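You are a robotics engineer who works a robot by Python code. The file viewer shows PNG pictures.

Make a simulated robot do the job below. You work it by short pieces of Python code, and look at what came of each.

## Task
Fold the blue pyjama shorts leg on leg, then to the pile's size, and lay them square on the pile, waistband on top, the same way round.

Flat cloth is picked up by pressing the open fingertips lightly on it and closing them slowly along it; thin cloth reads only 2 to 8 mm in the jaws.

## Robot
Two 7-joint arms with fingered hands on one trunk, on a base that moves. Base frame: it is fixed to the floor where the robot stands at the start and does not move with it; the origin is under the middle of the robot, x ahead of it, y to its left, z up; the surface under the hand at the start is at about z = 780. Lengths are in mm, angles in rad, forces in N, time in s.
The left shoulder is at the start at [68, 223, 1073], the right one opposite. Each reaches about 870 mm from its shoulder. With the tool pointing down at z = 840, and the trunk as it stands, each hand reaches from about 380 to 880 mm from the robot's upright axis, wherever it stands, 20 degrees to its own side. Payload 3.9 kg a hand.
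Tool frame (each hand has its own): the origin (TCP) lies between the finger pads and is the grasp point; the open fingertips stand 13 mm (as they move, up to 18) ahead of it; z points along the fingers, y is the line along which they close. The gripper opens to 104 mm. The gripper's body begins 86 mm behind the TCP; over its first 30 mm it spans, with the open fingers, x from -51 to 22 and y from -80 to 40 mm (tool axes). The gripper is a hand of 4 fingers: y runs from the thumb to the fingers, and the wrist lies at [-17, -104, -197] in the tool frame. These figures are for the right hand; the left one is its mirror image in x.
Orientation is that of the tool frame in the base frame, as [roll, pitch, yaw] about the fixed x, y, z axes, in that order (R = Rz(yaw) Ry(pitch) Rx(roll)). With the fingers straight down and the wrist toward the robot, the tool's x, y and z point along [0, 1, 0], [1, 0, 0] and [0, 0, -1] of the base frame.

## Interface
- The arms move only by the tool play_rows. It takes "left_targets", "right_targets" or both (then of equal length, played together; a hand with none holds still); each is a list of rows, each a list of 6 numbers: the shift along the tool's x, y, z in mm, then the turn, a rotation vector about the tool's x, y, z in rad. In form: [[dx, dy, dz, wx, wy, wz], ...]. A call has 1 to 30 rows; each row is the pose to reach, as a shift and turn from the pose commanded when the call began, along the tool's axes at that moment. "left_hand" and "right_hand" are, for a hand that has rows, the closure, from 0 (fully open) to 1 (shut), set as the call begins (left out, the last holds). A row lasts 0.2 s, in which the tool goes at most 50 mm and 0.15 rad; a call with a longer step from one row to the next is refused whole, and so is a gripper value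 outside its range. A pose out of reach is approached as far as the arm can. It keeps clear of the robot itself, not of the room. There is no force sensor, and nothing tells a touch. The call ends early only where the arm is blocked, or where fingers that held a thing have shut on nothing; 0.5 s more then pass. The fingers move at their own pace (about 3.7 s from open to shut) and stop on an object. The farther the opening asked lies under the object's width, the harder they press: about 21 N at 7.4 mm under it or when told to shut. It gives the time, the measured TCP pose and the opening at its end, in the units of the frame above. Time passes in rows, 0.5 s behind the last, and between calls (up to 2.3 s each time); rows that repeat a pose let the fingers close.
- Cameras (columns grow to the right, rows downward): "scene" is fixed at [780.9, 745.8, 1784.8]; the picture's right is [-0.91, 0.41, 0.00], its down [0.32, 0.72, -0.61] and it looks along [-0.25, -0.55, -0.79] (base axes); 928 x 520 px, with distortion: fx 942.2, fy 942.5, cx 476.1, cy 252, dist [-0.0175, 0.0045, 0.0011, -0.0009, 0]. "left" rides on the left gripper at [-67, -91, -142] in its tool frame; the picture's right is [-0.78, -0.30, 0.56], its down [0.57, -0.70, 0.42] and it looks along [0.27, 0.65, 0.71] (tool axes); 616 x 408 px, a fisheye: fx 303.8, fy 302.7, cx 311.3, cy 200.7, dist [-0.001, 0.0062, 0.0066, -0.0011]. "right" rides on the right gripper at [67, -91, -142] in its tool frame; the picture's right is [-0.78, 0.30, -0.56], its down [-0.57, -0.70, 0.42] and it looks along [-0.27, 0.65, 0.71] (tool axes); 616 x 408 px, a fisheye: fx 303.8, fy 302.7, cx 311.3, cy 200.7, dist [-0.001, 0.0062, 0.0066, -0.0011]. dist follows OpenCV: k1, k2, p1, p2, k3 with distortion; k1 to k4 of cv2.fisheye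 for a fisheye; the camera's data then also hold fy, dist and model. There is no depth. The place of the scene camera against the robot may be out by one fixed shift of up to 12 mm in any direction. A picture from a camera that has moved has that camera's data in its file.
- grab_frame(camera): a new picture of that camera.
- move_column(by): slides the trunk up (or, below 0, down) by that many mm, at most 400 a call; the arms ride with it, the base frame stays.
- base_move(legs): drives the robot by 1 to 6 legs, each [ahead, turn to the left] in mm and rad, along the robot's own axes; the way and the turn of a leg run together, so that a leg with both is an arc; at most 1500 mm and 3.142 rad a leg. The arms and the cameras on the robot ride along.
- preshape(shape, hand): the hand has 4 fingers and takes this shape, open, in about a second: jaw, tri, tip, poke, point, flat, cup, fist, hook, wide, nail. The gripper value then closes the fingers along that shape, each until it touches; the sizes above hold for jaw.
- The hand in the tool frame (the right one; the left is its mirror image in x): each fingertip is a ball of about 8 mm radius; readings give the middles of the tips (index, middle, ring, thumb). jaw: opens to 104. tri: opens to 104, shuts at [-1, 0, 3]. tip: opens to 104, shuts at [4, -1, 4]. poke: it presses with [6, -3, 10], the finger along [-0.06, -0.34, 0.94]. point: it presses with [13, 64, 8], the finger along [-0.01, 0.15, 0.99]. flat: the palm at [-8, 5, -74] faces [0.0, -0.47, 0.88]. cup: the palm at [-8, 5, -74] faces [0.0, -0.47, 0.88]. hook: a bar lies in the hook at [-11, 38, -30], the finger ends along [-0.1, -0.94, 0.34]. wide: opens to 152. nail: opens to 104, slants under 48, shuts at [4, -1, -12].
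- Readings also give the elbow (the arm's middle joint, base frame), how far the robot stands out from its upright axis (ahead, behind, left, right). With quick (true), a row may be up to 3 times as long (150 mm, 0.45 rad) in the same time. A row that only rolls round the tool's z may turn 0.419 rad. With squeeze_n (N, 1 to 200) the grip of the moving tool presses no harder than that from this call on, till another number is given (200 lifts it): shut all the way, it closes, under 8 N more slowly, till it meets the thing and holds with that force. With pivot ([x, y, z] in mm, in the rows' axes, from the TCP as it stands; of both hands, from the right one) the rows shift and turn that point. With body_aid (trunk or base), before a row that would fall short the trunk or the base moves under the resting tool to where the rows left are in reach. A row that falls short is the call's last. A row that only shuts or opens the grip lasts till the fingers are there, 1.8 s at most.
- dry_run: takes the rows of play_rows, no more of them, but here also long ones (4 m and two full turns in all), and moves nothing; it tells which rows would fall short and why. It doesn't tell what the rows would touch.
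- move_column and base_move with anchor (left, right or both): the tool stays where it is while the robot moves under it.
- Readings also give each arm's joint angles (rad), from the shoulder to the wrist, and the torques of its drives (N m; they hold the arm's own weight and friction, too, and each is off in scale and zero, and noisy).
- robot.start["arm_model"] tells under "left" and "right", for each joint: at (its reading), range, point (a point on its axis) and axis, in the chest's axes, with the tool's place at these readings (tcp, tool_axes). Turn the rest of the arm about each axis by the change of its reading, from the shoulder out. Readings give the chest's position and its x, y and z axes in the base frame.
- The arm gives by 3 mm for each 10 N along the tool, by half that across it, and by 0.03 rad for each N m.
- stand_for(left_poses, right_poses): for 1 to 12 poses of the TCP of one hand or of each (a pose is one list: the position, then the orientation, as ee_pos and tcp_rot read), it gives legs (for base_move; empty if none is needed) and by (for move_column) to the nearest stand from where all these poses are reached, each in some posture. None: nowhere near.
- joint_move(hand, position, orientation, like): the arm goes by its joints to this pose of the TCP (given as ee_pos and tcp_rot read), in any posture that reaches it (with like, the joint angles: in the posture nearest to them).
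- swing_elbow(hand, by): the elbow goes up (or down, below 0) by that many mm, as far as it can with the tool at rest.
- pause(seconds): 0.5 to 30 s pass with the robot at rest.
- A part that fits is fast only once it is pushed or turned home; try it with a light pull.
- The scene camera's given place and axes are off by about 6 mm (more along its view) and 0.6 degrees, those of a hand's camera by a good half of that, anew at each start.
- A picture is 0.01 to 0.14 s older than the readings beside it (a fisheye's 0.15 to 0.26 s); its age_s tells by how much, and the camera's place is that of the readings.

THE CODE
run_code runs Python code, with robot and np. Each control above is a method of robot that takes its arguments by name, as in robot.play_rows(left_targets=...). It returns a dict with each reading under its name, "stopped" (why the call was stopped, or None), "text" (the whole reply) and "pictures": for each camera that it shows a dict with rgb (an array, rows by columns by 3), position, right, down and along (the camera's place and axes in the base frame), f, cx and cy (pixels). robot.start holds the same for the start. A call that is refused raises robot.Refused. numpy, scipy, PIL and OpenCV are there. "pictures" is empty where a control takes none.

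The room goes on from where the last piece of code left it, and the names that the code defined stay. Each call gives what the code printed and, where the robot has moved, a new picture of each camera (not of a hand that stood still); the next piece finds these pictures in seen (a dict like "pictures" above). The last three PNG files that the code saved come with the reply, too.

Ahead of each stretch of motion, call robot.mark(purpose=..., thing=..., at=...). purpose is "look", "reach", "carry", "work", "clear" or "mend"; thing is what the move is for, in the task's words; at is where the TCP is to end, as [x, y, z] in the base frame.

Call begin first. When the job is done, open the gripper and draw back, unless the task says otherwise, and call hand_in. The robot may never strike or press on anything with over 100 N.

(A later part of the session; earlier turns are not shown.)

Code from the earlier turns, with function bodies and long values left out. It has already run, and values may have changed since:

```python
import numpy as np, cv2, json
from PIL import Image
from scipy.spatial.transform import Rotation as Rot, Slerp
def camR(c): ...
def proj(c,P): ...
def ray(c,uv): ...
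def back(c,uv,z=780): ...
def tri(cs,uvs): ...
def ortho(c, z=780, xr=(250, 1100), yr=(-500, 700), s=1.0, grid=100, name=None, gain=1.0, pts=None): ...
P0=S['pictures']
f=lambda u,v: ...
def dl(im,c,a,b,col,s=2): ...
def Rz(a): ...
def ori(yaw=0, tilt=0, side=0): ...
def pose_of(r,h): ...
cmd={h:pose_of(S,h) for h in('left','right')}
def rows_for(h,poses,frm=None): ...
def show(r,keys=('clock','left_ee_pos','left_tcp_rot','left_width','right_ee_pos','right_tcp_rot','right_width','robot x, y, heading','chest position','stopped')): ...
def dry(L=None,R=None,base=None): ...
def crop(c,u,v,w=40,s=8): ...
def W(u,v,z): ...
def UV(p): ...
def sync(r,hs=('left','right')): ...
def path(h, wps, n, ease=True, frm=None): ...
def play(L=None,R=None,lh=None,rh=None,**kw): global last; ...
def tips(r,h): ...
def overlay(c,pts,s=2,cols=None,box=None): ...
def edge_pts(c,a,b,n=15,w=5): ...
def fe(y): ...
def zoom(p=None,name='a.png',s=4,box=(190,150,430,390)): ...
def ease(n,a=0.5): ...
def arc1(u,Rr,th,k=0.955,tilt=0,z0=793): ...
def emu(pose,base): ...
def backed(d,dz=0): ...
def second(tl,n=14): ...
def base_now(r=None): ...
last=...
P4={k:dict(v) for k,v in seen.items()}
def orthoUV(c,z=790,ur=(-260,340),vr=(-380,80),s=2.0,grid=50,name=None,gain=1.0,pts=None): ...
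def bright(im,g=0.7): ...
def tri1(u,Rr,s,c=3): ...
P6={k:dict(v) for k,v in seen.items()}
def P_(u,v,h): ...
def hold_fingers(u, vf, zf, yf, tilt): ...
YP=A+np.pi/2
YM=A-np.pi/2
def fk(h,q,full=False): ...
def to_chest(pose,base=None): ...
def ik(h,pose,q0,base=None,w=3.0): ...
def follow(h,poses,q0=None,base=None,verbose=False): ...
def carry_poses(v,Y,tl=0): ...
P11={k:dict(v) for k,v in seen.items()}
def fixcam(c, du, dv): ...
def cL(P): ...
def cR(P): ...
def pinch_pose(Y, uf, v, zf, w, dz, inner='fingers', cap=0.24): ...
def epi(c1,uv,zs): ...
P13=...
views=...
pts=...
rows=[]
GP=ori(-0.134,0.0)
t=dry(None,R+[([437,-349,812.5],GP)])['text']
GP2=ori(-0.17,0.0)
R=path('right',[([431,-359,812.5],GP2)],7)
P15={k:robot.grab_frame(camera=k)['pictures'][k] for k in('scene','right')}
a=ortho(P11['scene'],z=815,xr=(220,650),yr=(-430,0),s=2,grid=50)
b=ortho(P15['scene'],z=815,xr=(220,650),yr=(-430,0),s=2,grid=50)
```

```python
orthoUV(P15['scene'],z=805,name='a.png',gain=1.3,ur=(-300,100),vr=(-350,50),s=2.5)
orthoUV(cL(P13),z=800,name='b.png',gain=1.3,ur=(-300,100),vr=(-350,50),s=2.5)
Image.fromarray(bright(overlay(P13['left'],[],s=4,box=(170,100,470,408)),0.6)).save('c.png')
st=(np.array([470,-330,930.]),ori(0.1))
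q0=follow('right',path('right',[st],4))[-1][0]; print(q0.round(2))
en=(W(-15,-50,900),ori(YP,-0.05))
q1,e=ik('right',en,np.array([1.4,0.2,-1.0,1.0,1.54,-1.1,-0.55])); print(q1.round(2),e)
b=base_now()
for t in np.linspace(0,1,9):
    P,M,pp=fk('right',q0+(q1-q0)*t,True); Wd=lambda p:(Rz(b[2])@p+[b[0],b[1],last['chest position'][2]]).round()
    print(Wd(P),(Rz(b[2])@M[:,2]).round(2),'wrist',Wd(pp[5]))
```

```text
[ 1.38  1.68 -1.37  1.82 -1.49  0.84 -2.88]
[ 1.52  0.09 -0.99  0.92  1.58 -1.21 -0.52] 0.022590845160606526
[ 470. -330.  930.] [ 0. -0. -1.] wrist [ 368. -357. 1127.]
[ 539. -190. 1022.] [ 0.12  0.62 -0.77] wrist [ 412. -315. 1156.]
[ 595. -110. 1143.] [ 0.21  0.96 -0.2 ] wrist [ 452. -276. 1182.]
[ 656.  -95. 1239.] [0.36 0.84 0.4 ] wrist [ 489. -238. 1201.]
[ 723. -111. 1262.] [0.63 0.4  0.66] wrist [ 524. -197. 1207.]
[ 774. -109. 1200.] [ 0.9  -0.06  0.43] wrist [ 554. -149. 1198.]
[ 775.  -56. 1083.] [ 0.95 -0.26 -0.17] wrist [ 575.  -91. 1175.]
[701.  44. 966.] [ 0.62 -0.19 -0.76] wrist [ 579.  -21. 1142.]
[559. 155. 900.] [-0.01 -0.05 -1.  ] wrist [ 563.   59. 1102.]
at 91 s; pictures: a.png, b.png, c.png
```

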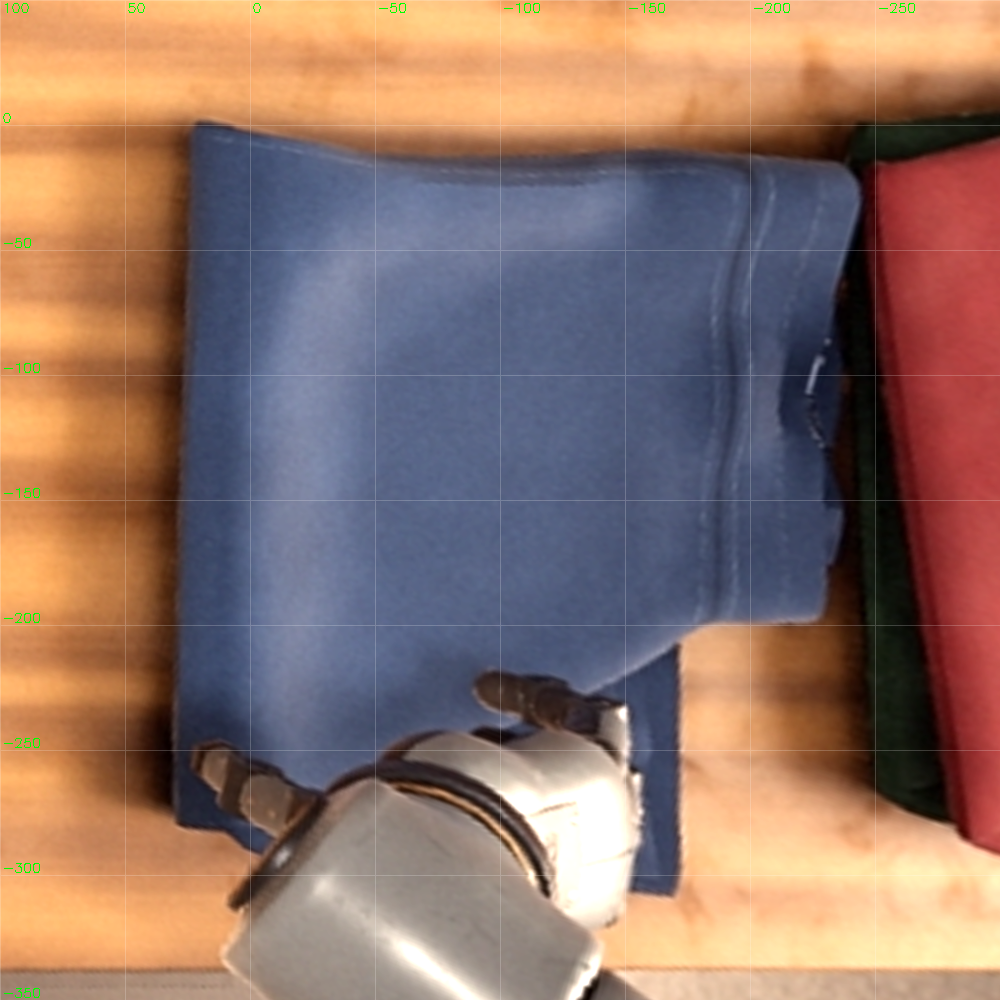

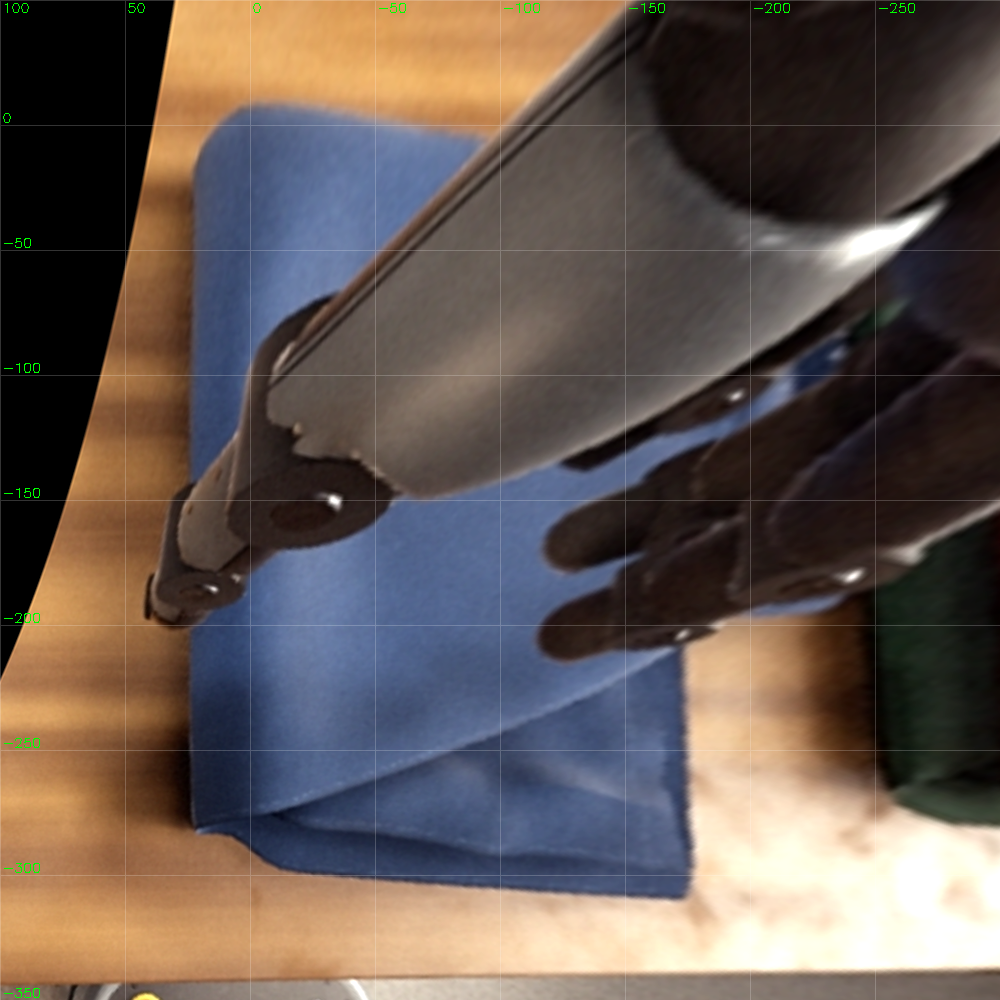

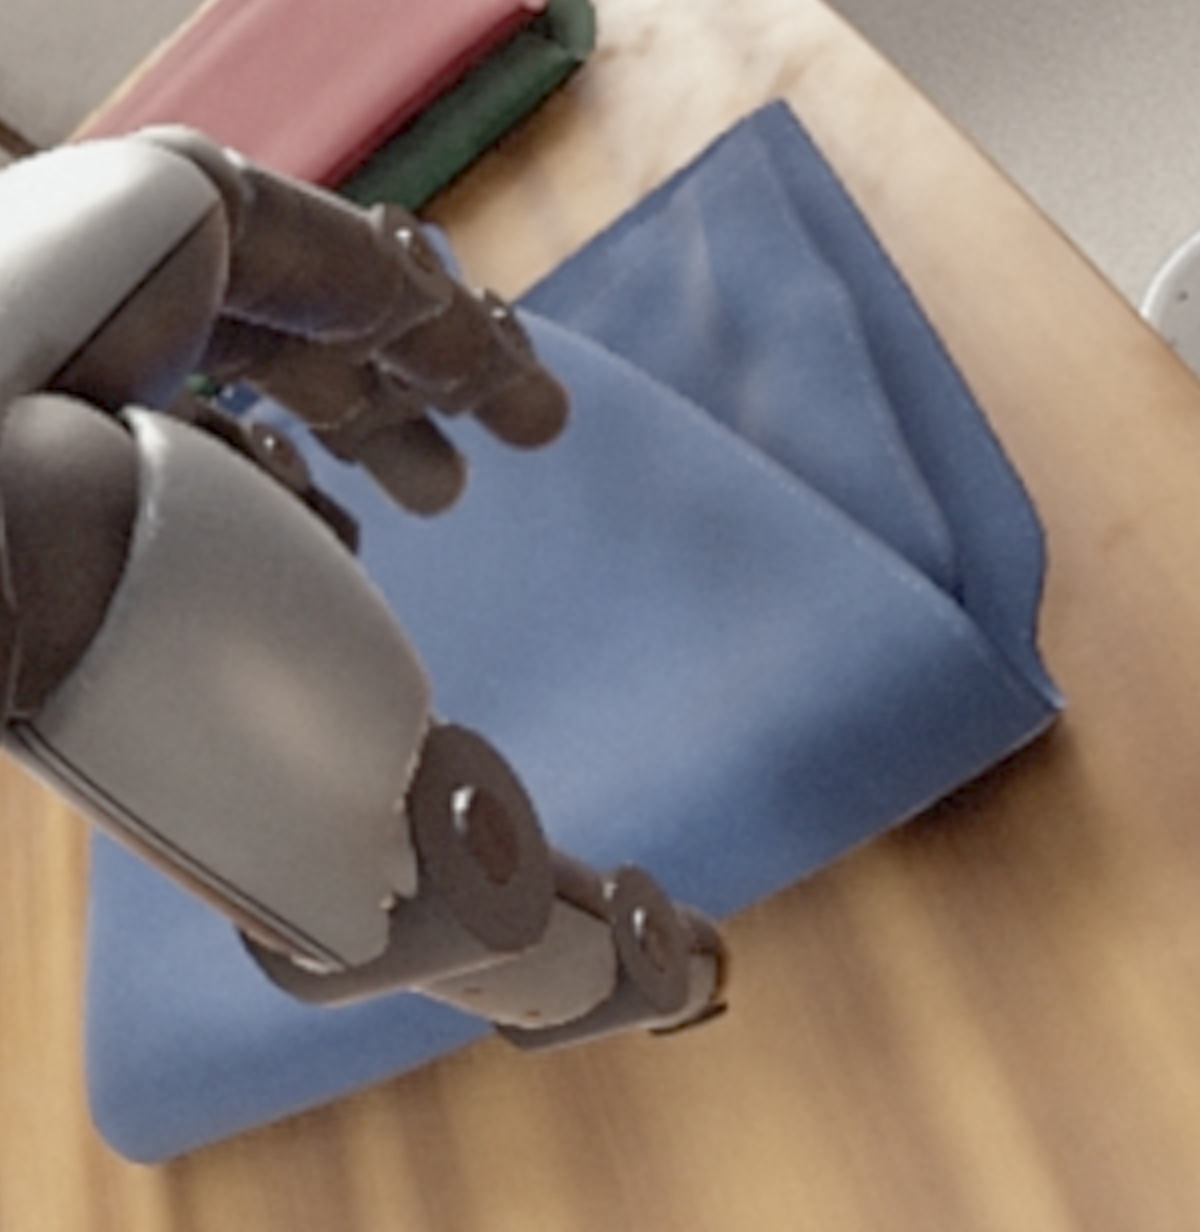

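```python
R=path('right',[([430,-372,850],ori(-0.15)),([470,-335,940],ori(0.05,0.1))],7)
robot.mark(purpose="reach",thing="crease of the folded blue pyjama shorts",at=en[0].round().tolist())
r=play(None,R,rh=0.25)
try:
    r=robot.joint_move(hand='right',position=en[0].tolist(),orientation=Rot.from_matrix(en[1]).as_euler('xyz').tolist(),like=q1.tolist())
    last=r; print(r['text'])
except robot.Refused as ex: print('refused',ex)
```

```text
right pos [ 470.9 -335.4  939.8] err [ 0.9 -0.4 -0.2] rot err [-0.     0.002 -0.001] w 78.8
   tips [[516.7, -322.1, 940.3], [517.5, -343.9, 940.5], [518.0, -367.1, 943.6], [423.6, -337.9, 932.7]] tq [9.72, 4.8, 5.9, -3.96, 0.29, -1.07, -0.14]
t 93.0 stopped None
clock: 97.2
left_ee_pos: [386.8, 199.8, 884.5]
left_tcp_rot: [3.07, 0.002, -0.138]
left_width: 80.5
left_shape: jaw
left_fingertips: [[-11.0, 46.1, 3.8], [10.4, 46.6, 4.3], [34.4, 46.0, 0.2], [0.3, -48.7, 2.5]]
left_joint angles: [0.241, 1.677, -0.168, 2.206, 2.299, -1.136, -1.033]
left_joint torques: [7.82, 8.53, 8.42, -0.9, -0.05, 0.41, -0.01]
left_elbow: [127.9, 507.0, 1108.9]
right_ee_pos: [559.8, 154.8, 900.5]
right_tcp_rot: [-3.095, 0.002, 2.999]
right_width: 78.8
right_shape: jaw
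right_fingertips: [[11.0, 46.2, 4.0], [-10.8, 46.0, 3.8], [-34.0, 45.6, 0.6], [-0.2, -47.8, 2.5]]
right_joint angles: [1.511, 0.098, -0.988, 0.944, 1.578, -1.21, -0.508]
right_joint torques: [15.21, 3.76, 4.2, -1.33, -0.78, 0.7, -0.19]
right_elbow: [292.0, -167.1, 1067.9]
trunk travel left (down, up): [-527.0, 413.0]
robot x, y, heading: [-54.2, 20.1, -0.128]
stands out: [660.0, 240.0, 580.0, 290.0]
chest position: [-55.3, 19.0, 1074.4]
chest axes: [[0.9914, -0.1311, -0.0002], [0.1311, 0.9914, -0.0002], [0.0002, 0.0001, 1.0]]
at 97 s; pictures: scene, right
```

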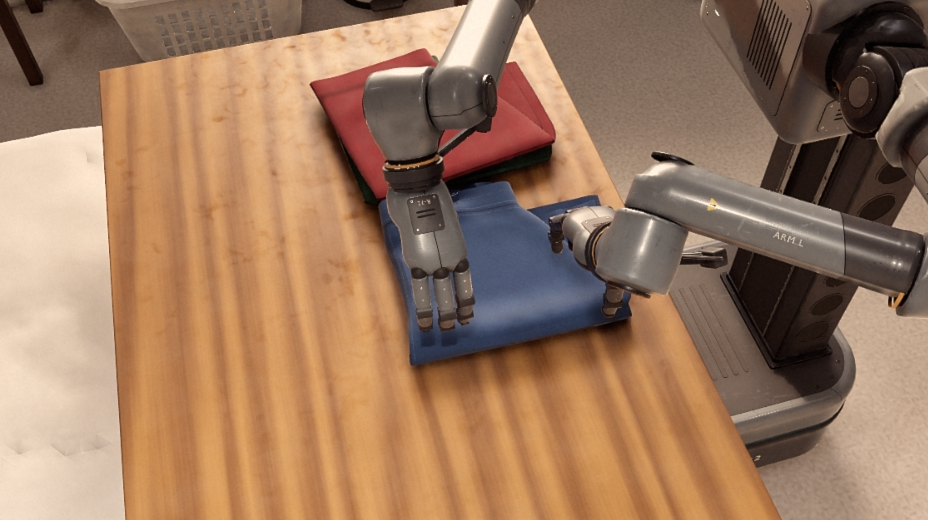

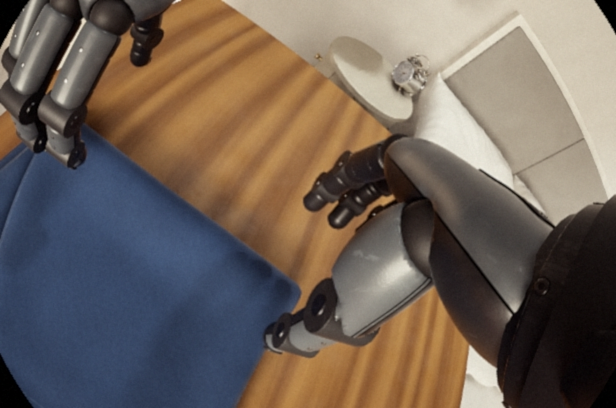

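```python
sync(last,('right',)); cmd['right']=en
P16={k:dict(v) for k,v in seen.items()}
w0=64
gl=pinch_pose(YM,-43,-222,794.5,w0,5,'fingers'); gr=pinch_pose(YP,-45,-55,793.5,w0,5,'thumb')
L=path('left',[(gl[0]+[0,0,45],gl[1]),gl],9); R=path('right',[(gr[0]+[0,0,45],gr[1]),gr],9)
t=dry(L,R)['text'];print(t)
if t.startswith('every'):
    robot.mark(purpose="reach",thing="crease of the folded blue pyjama shorts",at=gr[0].round().tolist())
    r=play(L,R,0.385,0.385)
    print(r['left_fingertips'],r['right_fingertips'],UV(tips(r,'left')).round(),UV(tips(r,'right')).round())
    Pb={k:robot.grab_frame(camera=k)['pictures'][k] for k in('left','scene','right')}
    Image.fromarray(np.hstack([bright(overlay(Pb['left'],[],s=3,box=(200,100,500,408)),0.6),bright(overlay(Pb['right'],[],s=3,box=(100,100,400,408)),0.6)])).save('a.png')
```

```text
every row is in reach
left fingertips at the last pose, as now bent (base frame): [[374.0, 148.0, 795.0], [396.0, 144.0, 795.0], [419.0, 142.0, 799.0], [398.0, 239.0, 789.0]]
right fingertips at the last pose, as now bent (base frame): [[552.0, 214.0, 788.0], [573.0, 211.0, 788.0], [596.0, 208.0, 792.0], [549.0, 119.0, 794.0]]
left pos [391.1 192.1 797.3] err [ 0.2 -0.2  1.9] rot err [-0.     0.     0.004] w 65.8
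   tips [[375.3, 154.3, 796.5], [396.2, 151.7, 795.9], [418.3, 148.8, 799.8], [396.2, 232.2, 790.9]] tq [6.96, 8.89, 7.01, 1.71, -0.17, 0.16, -0.08]
right pos [555.3 167.9 797.7] err [-0.7  1.1  3.3] rot err [-0.005 -0.006 -0.002] w 65.0
   tips [[551.3, 208.4, 791.9], [571.7, 204.3, 792.1], [593.5, 202.5, 796.3], [551.1, 127.4, 796.5]] tq [11.95, 1.39, 1.74, -1.58, -0.53, 0.01, -0.14]
t 99.5 stopped None
[[-10.5, 39.4, 3.7], [10.5, 39.1, 4.3], [32.8, 39.3, 0.4], [-0.4, -40.8, 3.4]] [[9.8, 39.8, 3.7], [-11.0, 38.6, 3.7], [-32.9, 39.7, -0.4], [-1.6, -40.6, 3.3]] [[ -42. -232.]
 [ -41. -211.]
 [ -41. -189.]
 [  38. -222.]] [[ 37. -66.]
 [ 35. -45.]
 [ 37. -23.]
 [-44. -54.]]
at 99 s; pictures: scene, right, left, a.png
```

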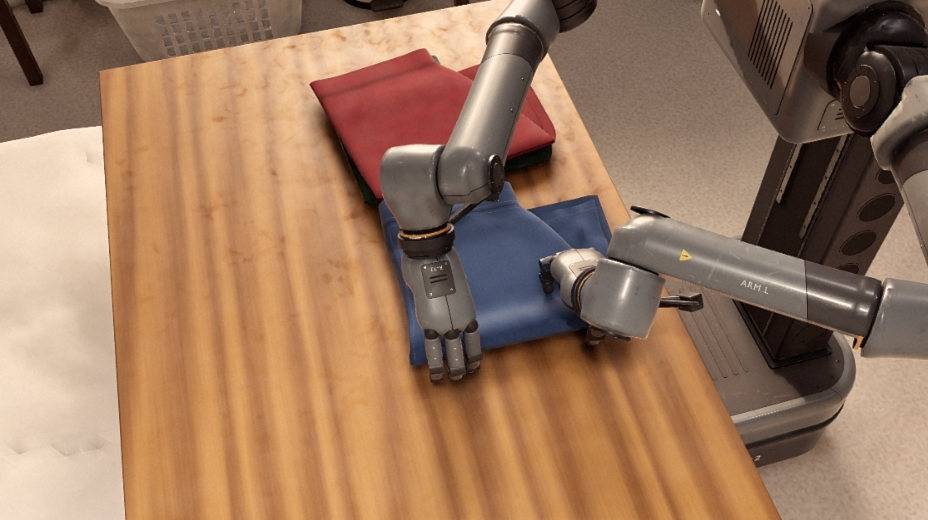

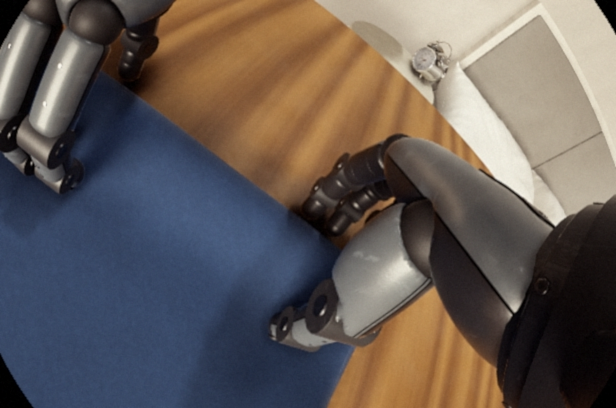

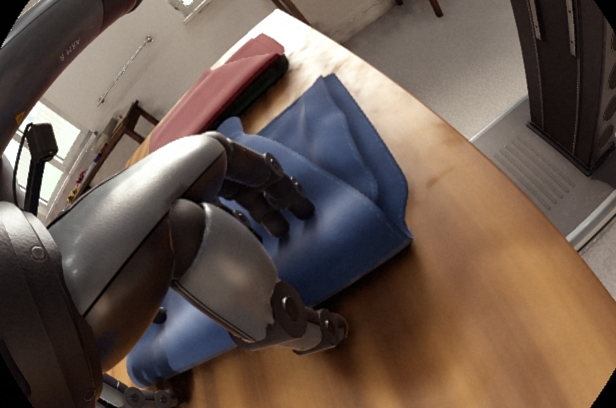

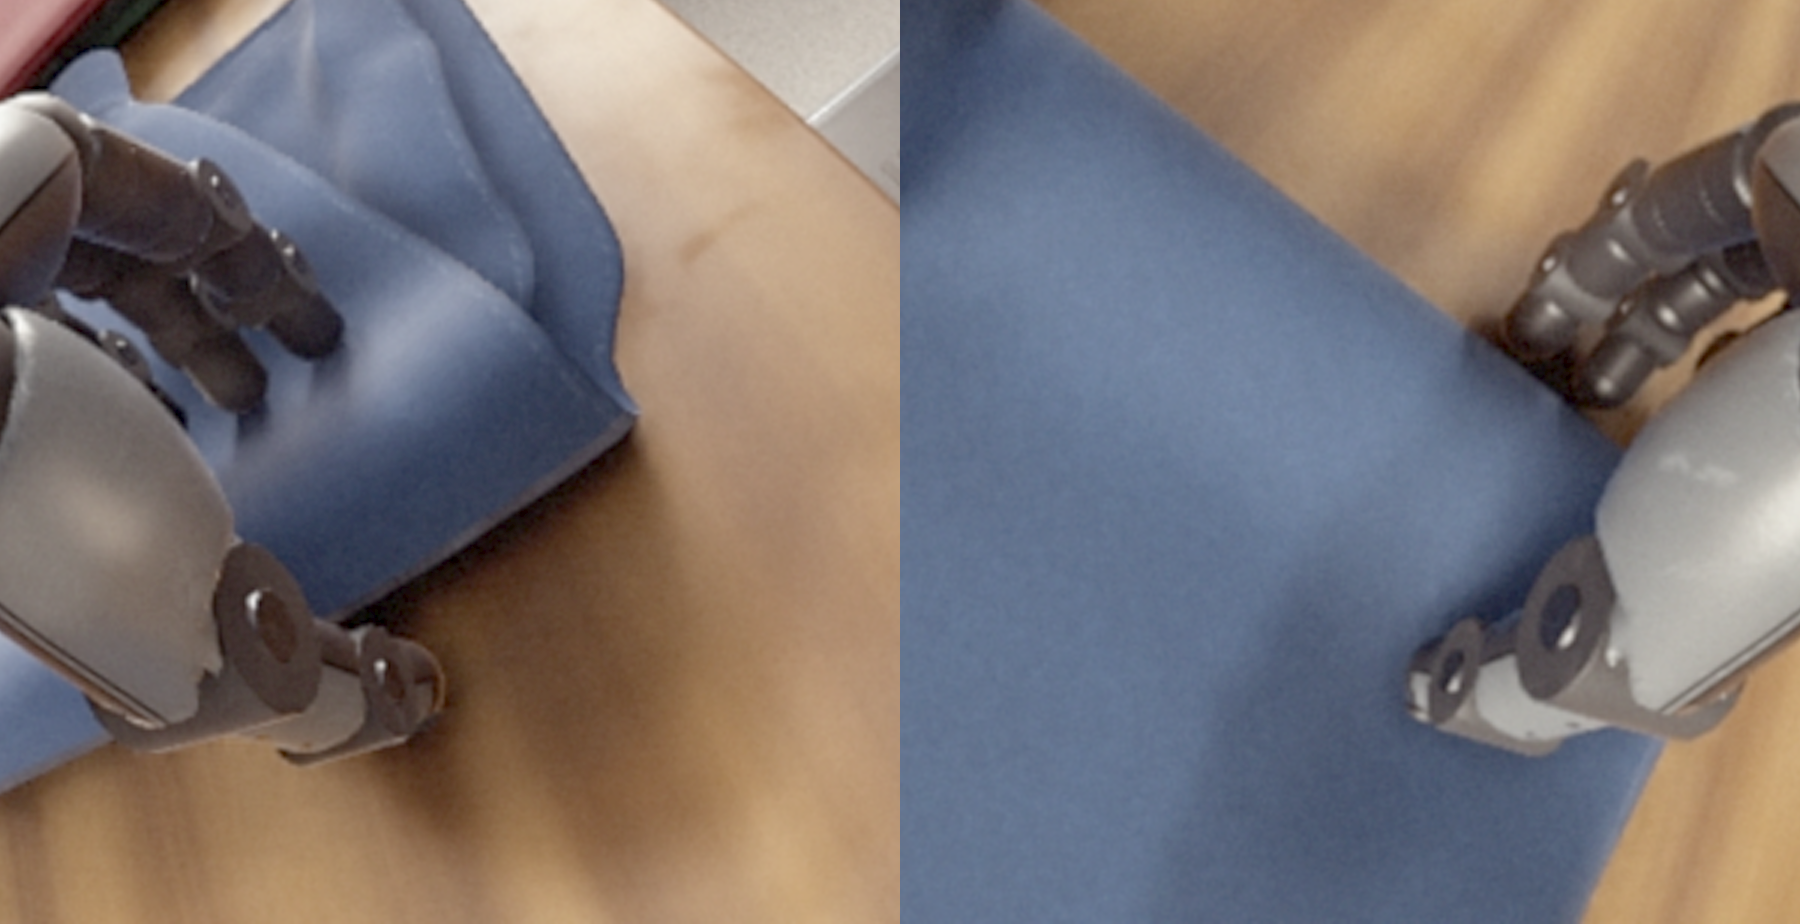

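```python
def pp(Y,uf,v,zo,w,inner,cap=0.2):
    d=w+19; dz=min(5,d*np.sin(cap)+(-1.1 if inner=='fingers' else 1.1))
    return pinch_pose(Y,uf,v,zo+dz,w,dz,inner,cap=0.5)
ws=[max(4,65.5-5.7*(i+1.5)) for i in range(14)]
L=[pp(YM,-43,-222,789.2,w,'fingers') for w in ws]; R=[pp(YP,-45,-55,789.0,w,'thumb') for w in ws]
t=dry(L,R)['text'];print(t)
if t.startswith('every'):
    robot.mark(purpose="work",thing="pinch the crease of the folded blue pyjama shorts",at=R[-1][0].round().tolist())
    r=play(L,R,1,1)
    print(r['left_fingertips'],r['right_fingertips'],UV(tips(r,'left')).round(),UV(tips(r,'right')).round())
    Pb={k:robot.grab_frame(camera=k)['pictures'][k] for k in('left','scene','right')}
    Image.fromarray(np.hstack([bright(overlay(Pb['left'],[],s=3,box=(200,100,500,408)),0.6),bright(overlay(Pb['right'],[],s=3,box=(100,100,400,408)),0.6)])).save('a.png')
    Image.fromarray(bright(overlay(Pb['scene'],[],s=5,box=(370,170,660,400)),0.7)).save('b.png')
```

```text
every row is in reach
left fingertips at the last pose, as now bent (base frame): [[371.0, 123.0, 799.0], [392.0, 120.0, 799.0], [414.0, 117.0, 803.0], [392.0, 200.0, 784.0]]
right fingertips at the last pose, as now bent (base frame): [[548.0, 179.0, 784.0], [568.0, 176.0, 784.0], [590.0, 174.0, 788.0], [547.0, 99.0, 798.0]]
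left pos [387.4 159.9 799.3] err [ 0.9 -0.7  4.5] rot err [ 0.001 -0.008 -0.005] w 8.2
   tips [[379.2, 153.7, 796.6], [397.6, 150.5, 796.6], [416.3, 152.0, 799.4], [390.9, 176.7, 793.6]] tq [4.28, 8.69, 4.85, 1.09, -0.49, -0.49, -0.04]
right pos [550.3 141.  797.9] err [-1.9  1.3  3.4] rot err [-0.003 -0.005 -0.   ] w 1.5
   tips [[544.1, 148.1, 792.3], [562.6, 145.8, 792.3], [580.4, 139.8, 797.4], [548.5, 123.5, 796.5]] tq [11.72, 4.52, 1.93, -2.43, -1.22, -0.02, -0.23]
t 102.8 stopped None
[[-7.2, 6.7, 4.0], [11.4, 7.1, 4.3], [29.7, 3.5, 0.8], [1.0, -17.9, 2.2]] [[7.2, 7.0, 4.4], [-11.5, 7.4, 4.5], [-30.0, 3.1, 0.1], [-0.7, -17.1, 4.4]] [[ -42. -228.]
 [ -42. -210.]
 [ -38. -191.]
 [ -17. -220.]] [[-24. -64.]
 [-24. -45.]
 [-27. -27.]
 [-48. -56.]]
at 103 s; pictures: scene, right, left, a.png, b.png
```

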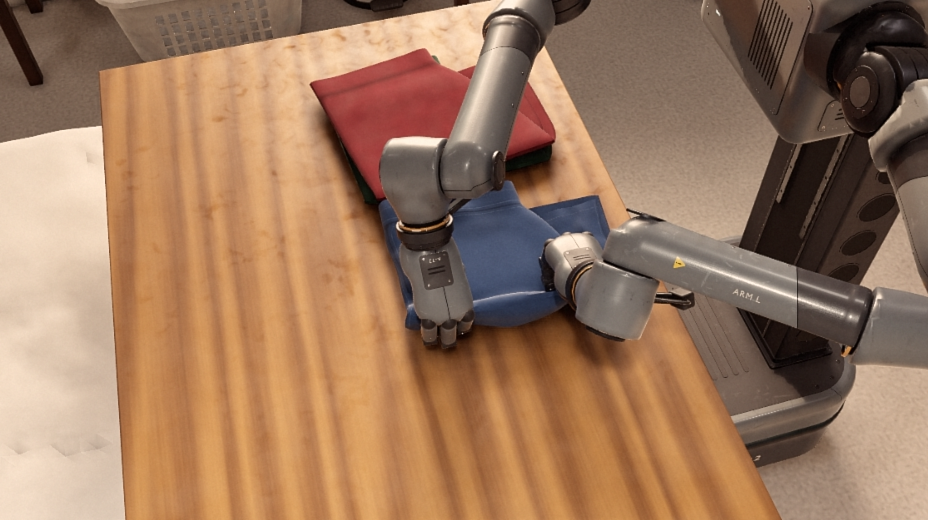

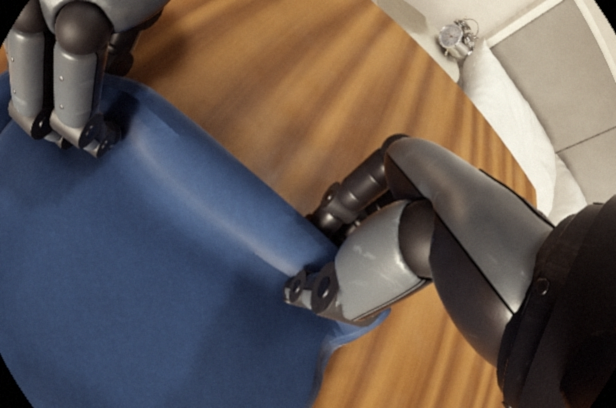

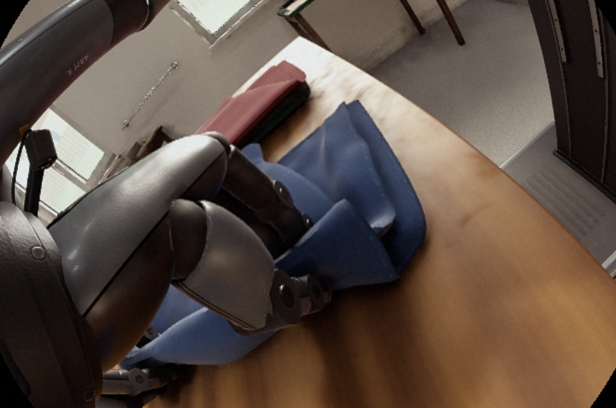

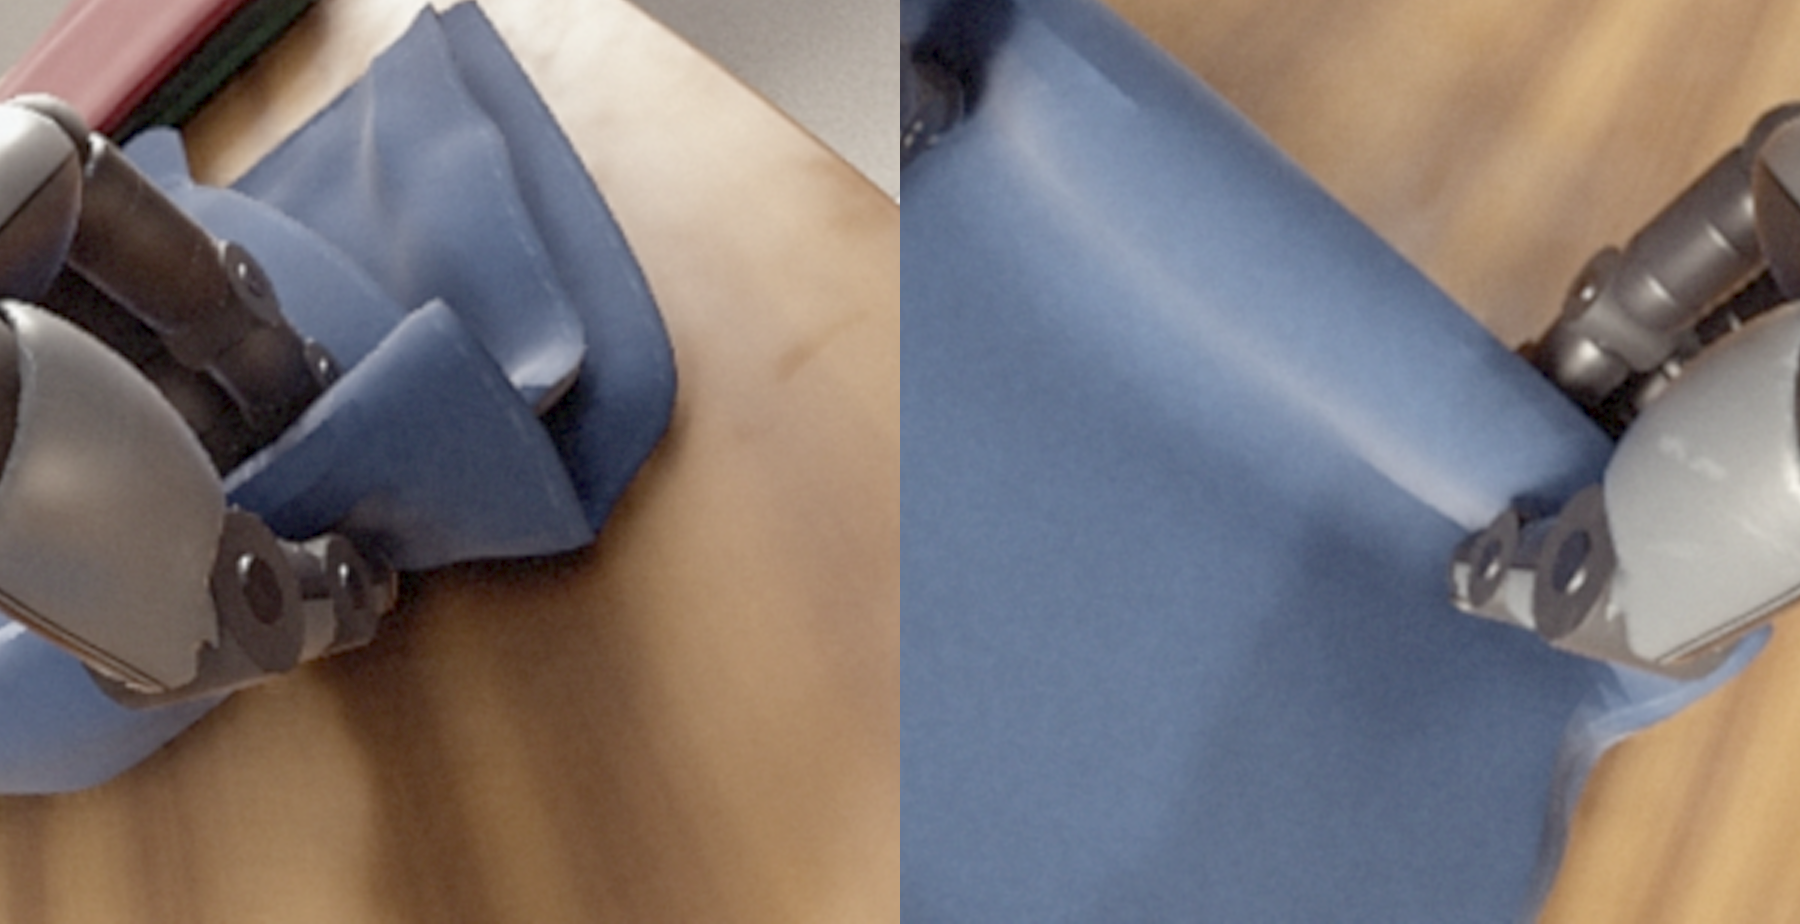

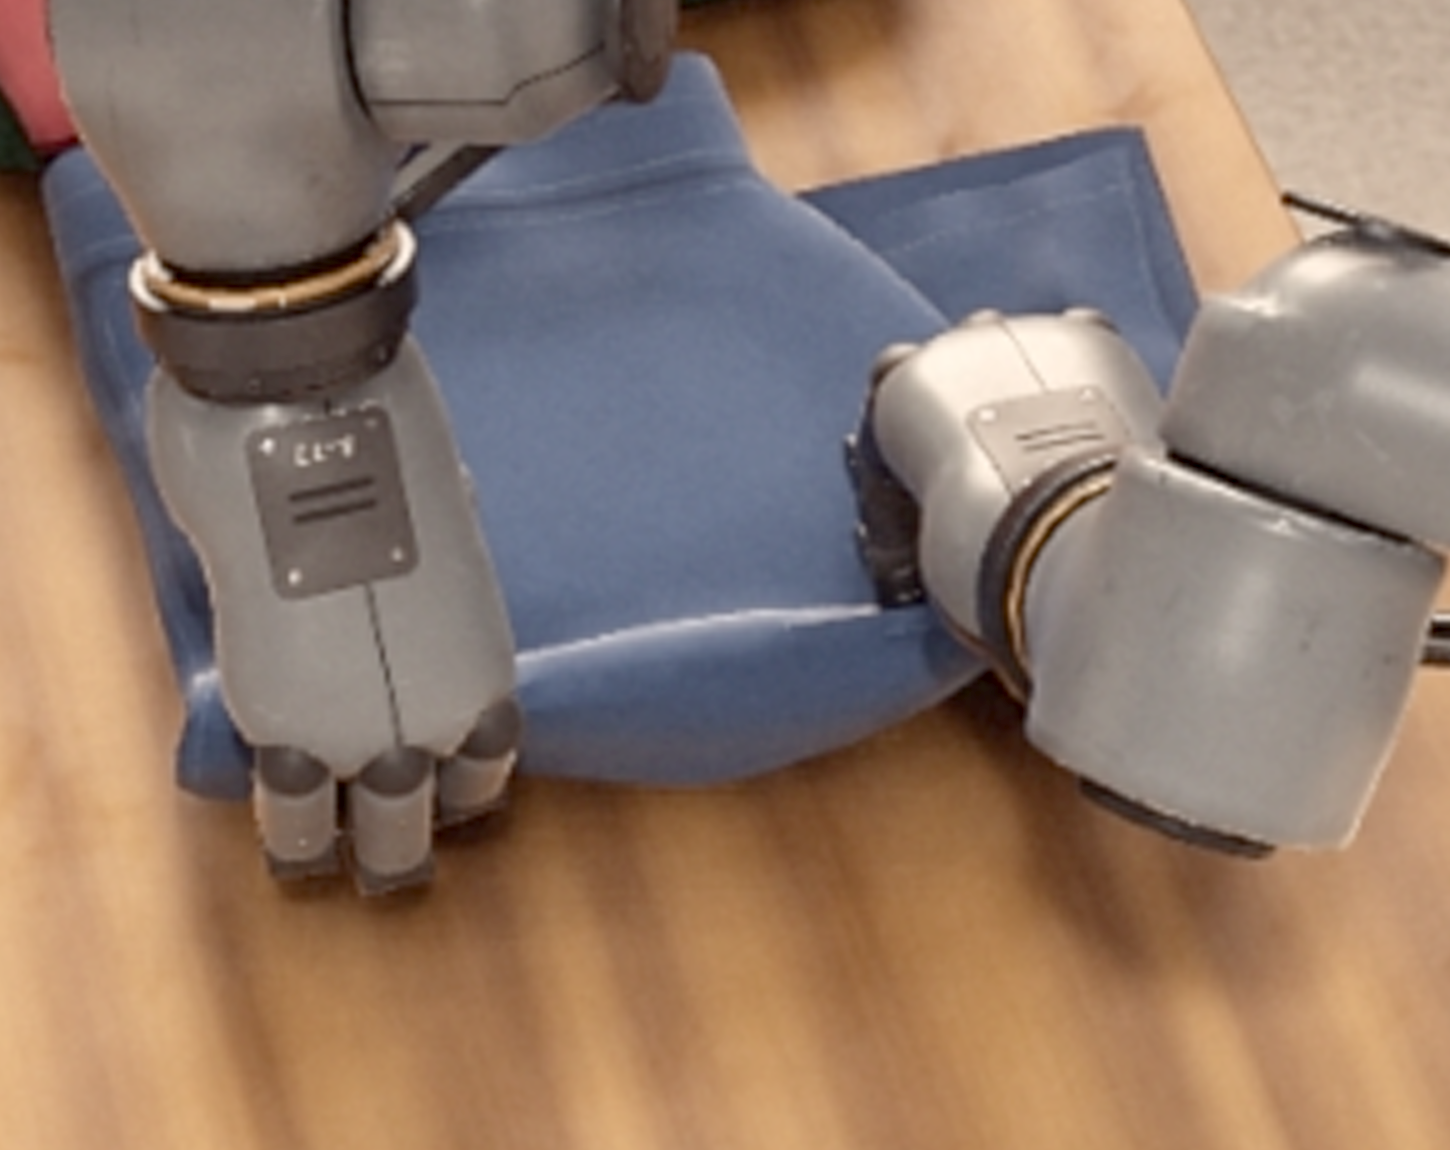

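```python
ML=ori(YM,0.0); MR=ori(YP,0.0)
uL=UV(cmd['left'][0]); uR=UV(cmd['right'][0]); print(uL,uR)
def both(wps,n,frm=(None,None)):
    # wps: (du, dv, z, yaw, tiltL, tiltR) of the middle between the two pinches
    out=[]
    for h,uv,Y,k,f in(('left',uL,YM,4,frm[0]),('right',uR,YP,5,frm[1])):
        m=(uL+uR)/2; q=[]
        for w in wps:
            mid=W(w[0],w[1],w[2]); off=W(*uv,0)-W(*m,0)
            q.append((mid+Rz(w[3])@off,ori(Y+w[3],w[k])))
        out.append(q)
    # one timing for both hands
    L=path('left',out[0],n,frm=frm[0]); R=path('right',out[1],n,frm=frm[1])
    return L,R
m=(uL+uR)/2
L,R=both([(-42,m[1],860,0,0.1,-0.1),(-70,m[1],940,0,0.03,-0.03)],9)
t=dry(L,R)['text'];print(t, [round(np.linalg.norm(a[0]-b[0]),1) for a,b in zip(L,R)])
if t.startswith('every'):
    robot.mark(purpose="carry",thing="folded blue pyjama shorts",at=R[-1][0].round().tolist())
    r=play(L,R)
    print(r['left_fingertips'],r['right_fingertips'])
    Pb={k:robot.grab_frame(camera=k)['pictures'][k] for k in('left','scene','right')}
    Image.fromarray(np.hstack([bright(overlay(Pb['left'],[],s=3,box=(200,100,500,408)),0.6),bright(overlay(Pb['right'],[],s=3,box=(100,100,400,408)),0.6)])).save('a.png')
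    Image.fromarray(bright(overlay(Pb['scene'],[],s=5,box=(370,130,660,360)),0.7)).save('b.png')
```

```text
[ -33.79661704 -222.        ] [-31.31926321 -55.        ]
every row is in reach
left fingertips at the last pose, as now bent (base frame): [[374.0, 118.0, 935.0], [392.0, 116.0, 935.0], [411.0, 116.0, 939.0], [385.0, 141.0, 936.0]]
right fingertips at the last pose, as now bent (base frame): [[541.0, 110.0, 936.0], [559.0, 107.0, 936.0], [577.0, 101.0, 940.0], [545.0, 85.0, 937.0]] [np.float64(167.0), np.float64(167.0), np.float64(167.0), np.float64(167.0), np.float64(167.0), np.float64(167.0), np.float64(167.0), np.float64(167.0), np.float64(167.0)]
left pos [381.8 123.2 939.8] err [ 0.6 -0.4 -0.2] rot err [-0.002  0.     0.001] w 0.0
   tips [[373.9, 119.4, 935.9], [391.3, 115.2, 935.2], [410.7, 115.6, 939.1], [385.5, 140.1, 936.6]] tq [9.17, 6.6, 7.95, -0.06, 0.26, 0.19, 0.09]
right pos [546.1 103.8 938.4] err [-0.8  1.2 -1.6] rot err [ 0.002 -0.     0.001] w 0.0
   tips [[539.9, 111.6, 933.8], [558.4, 107.3, 934.3], [576.5, 101.1, 938.0], [543.7, 86.3, 934.8]] tq [16.01, 5.13, 6.02, -1.66, -1.27, 0.83, -0.28]
t 106.7 stopped None
[[-7.3, 4.7, 4.1], [10.5, 6.5, 4.8], [29.7, 3.5, 0.8], [1.3, -17.3, 2.7]] [[7.2, 7.0, 4.4], [-11.7, 5.3, 4.0], [-30.5, 1.6, 0.4], [-0.1, -17.6, 4.1]]
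at 107 s; pictures: scene, right, left, a.png, b.png
```

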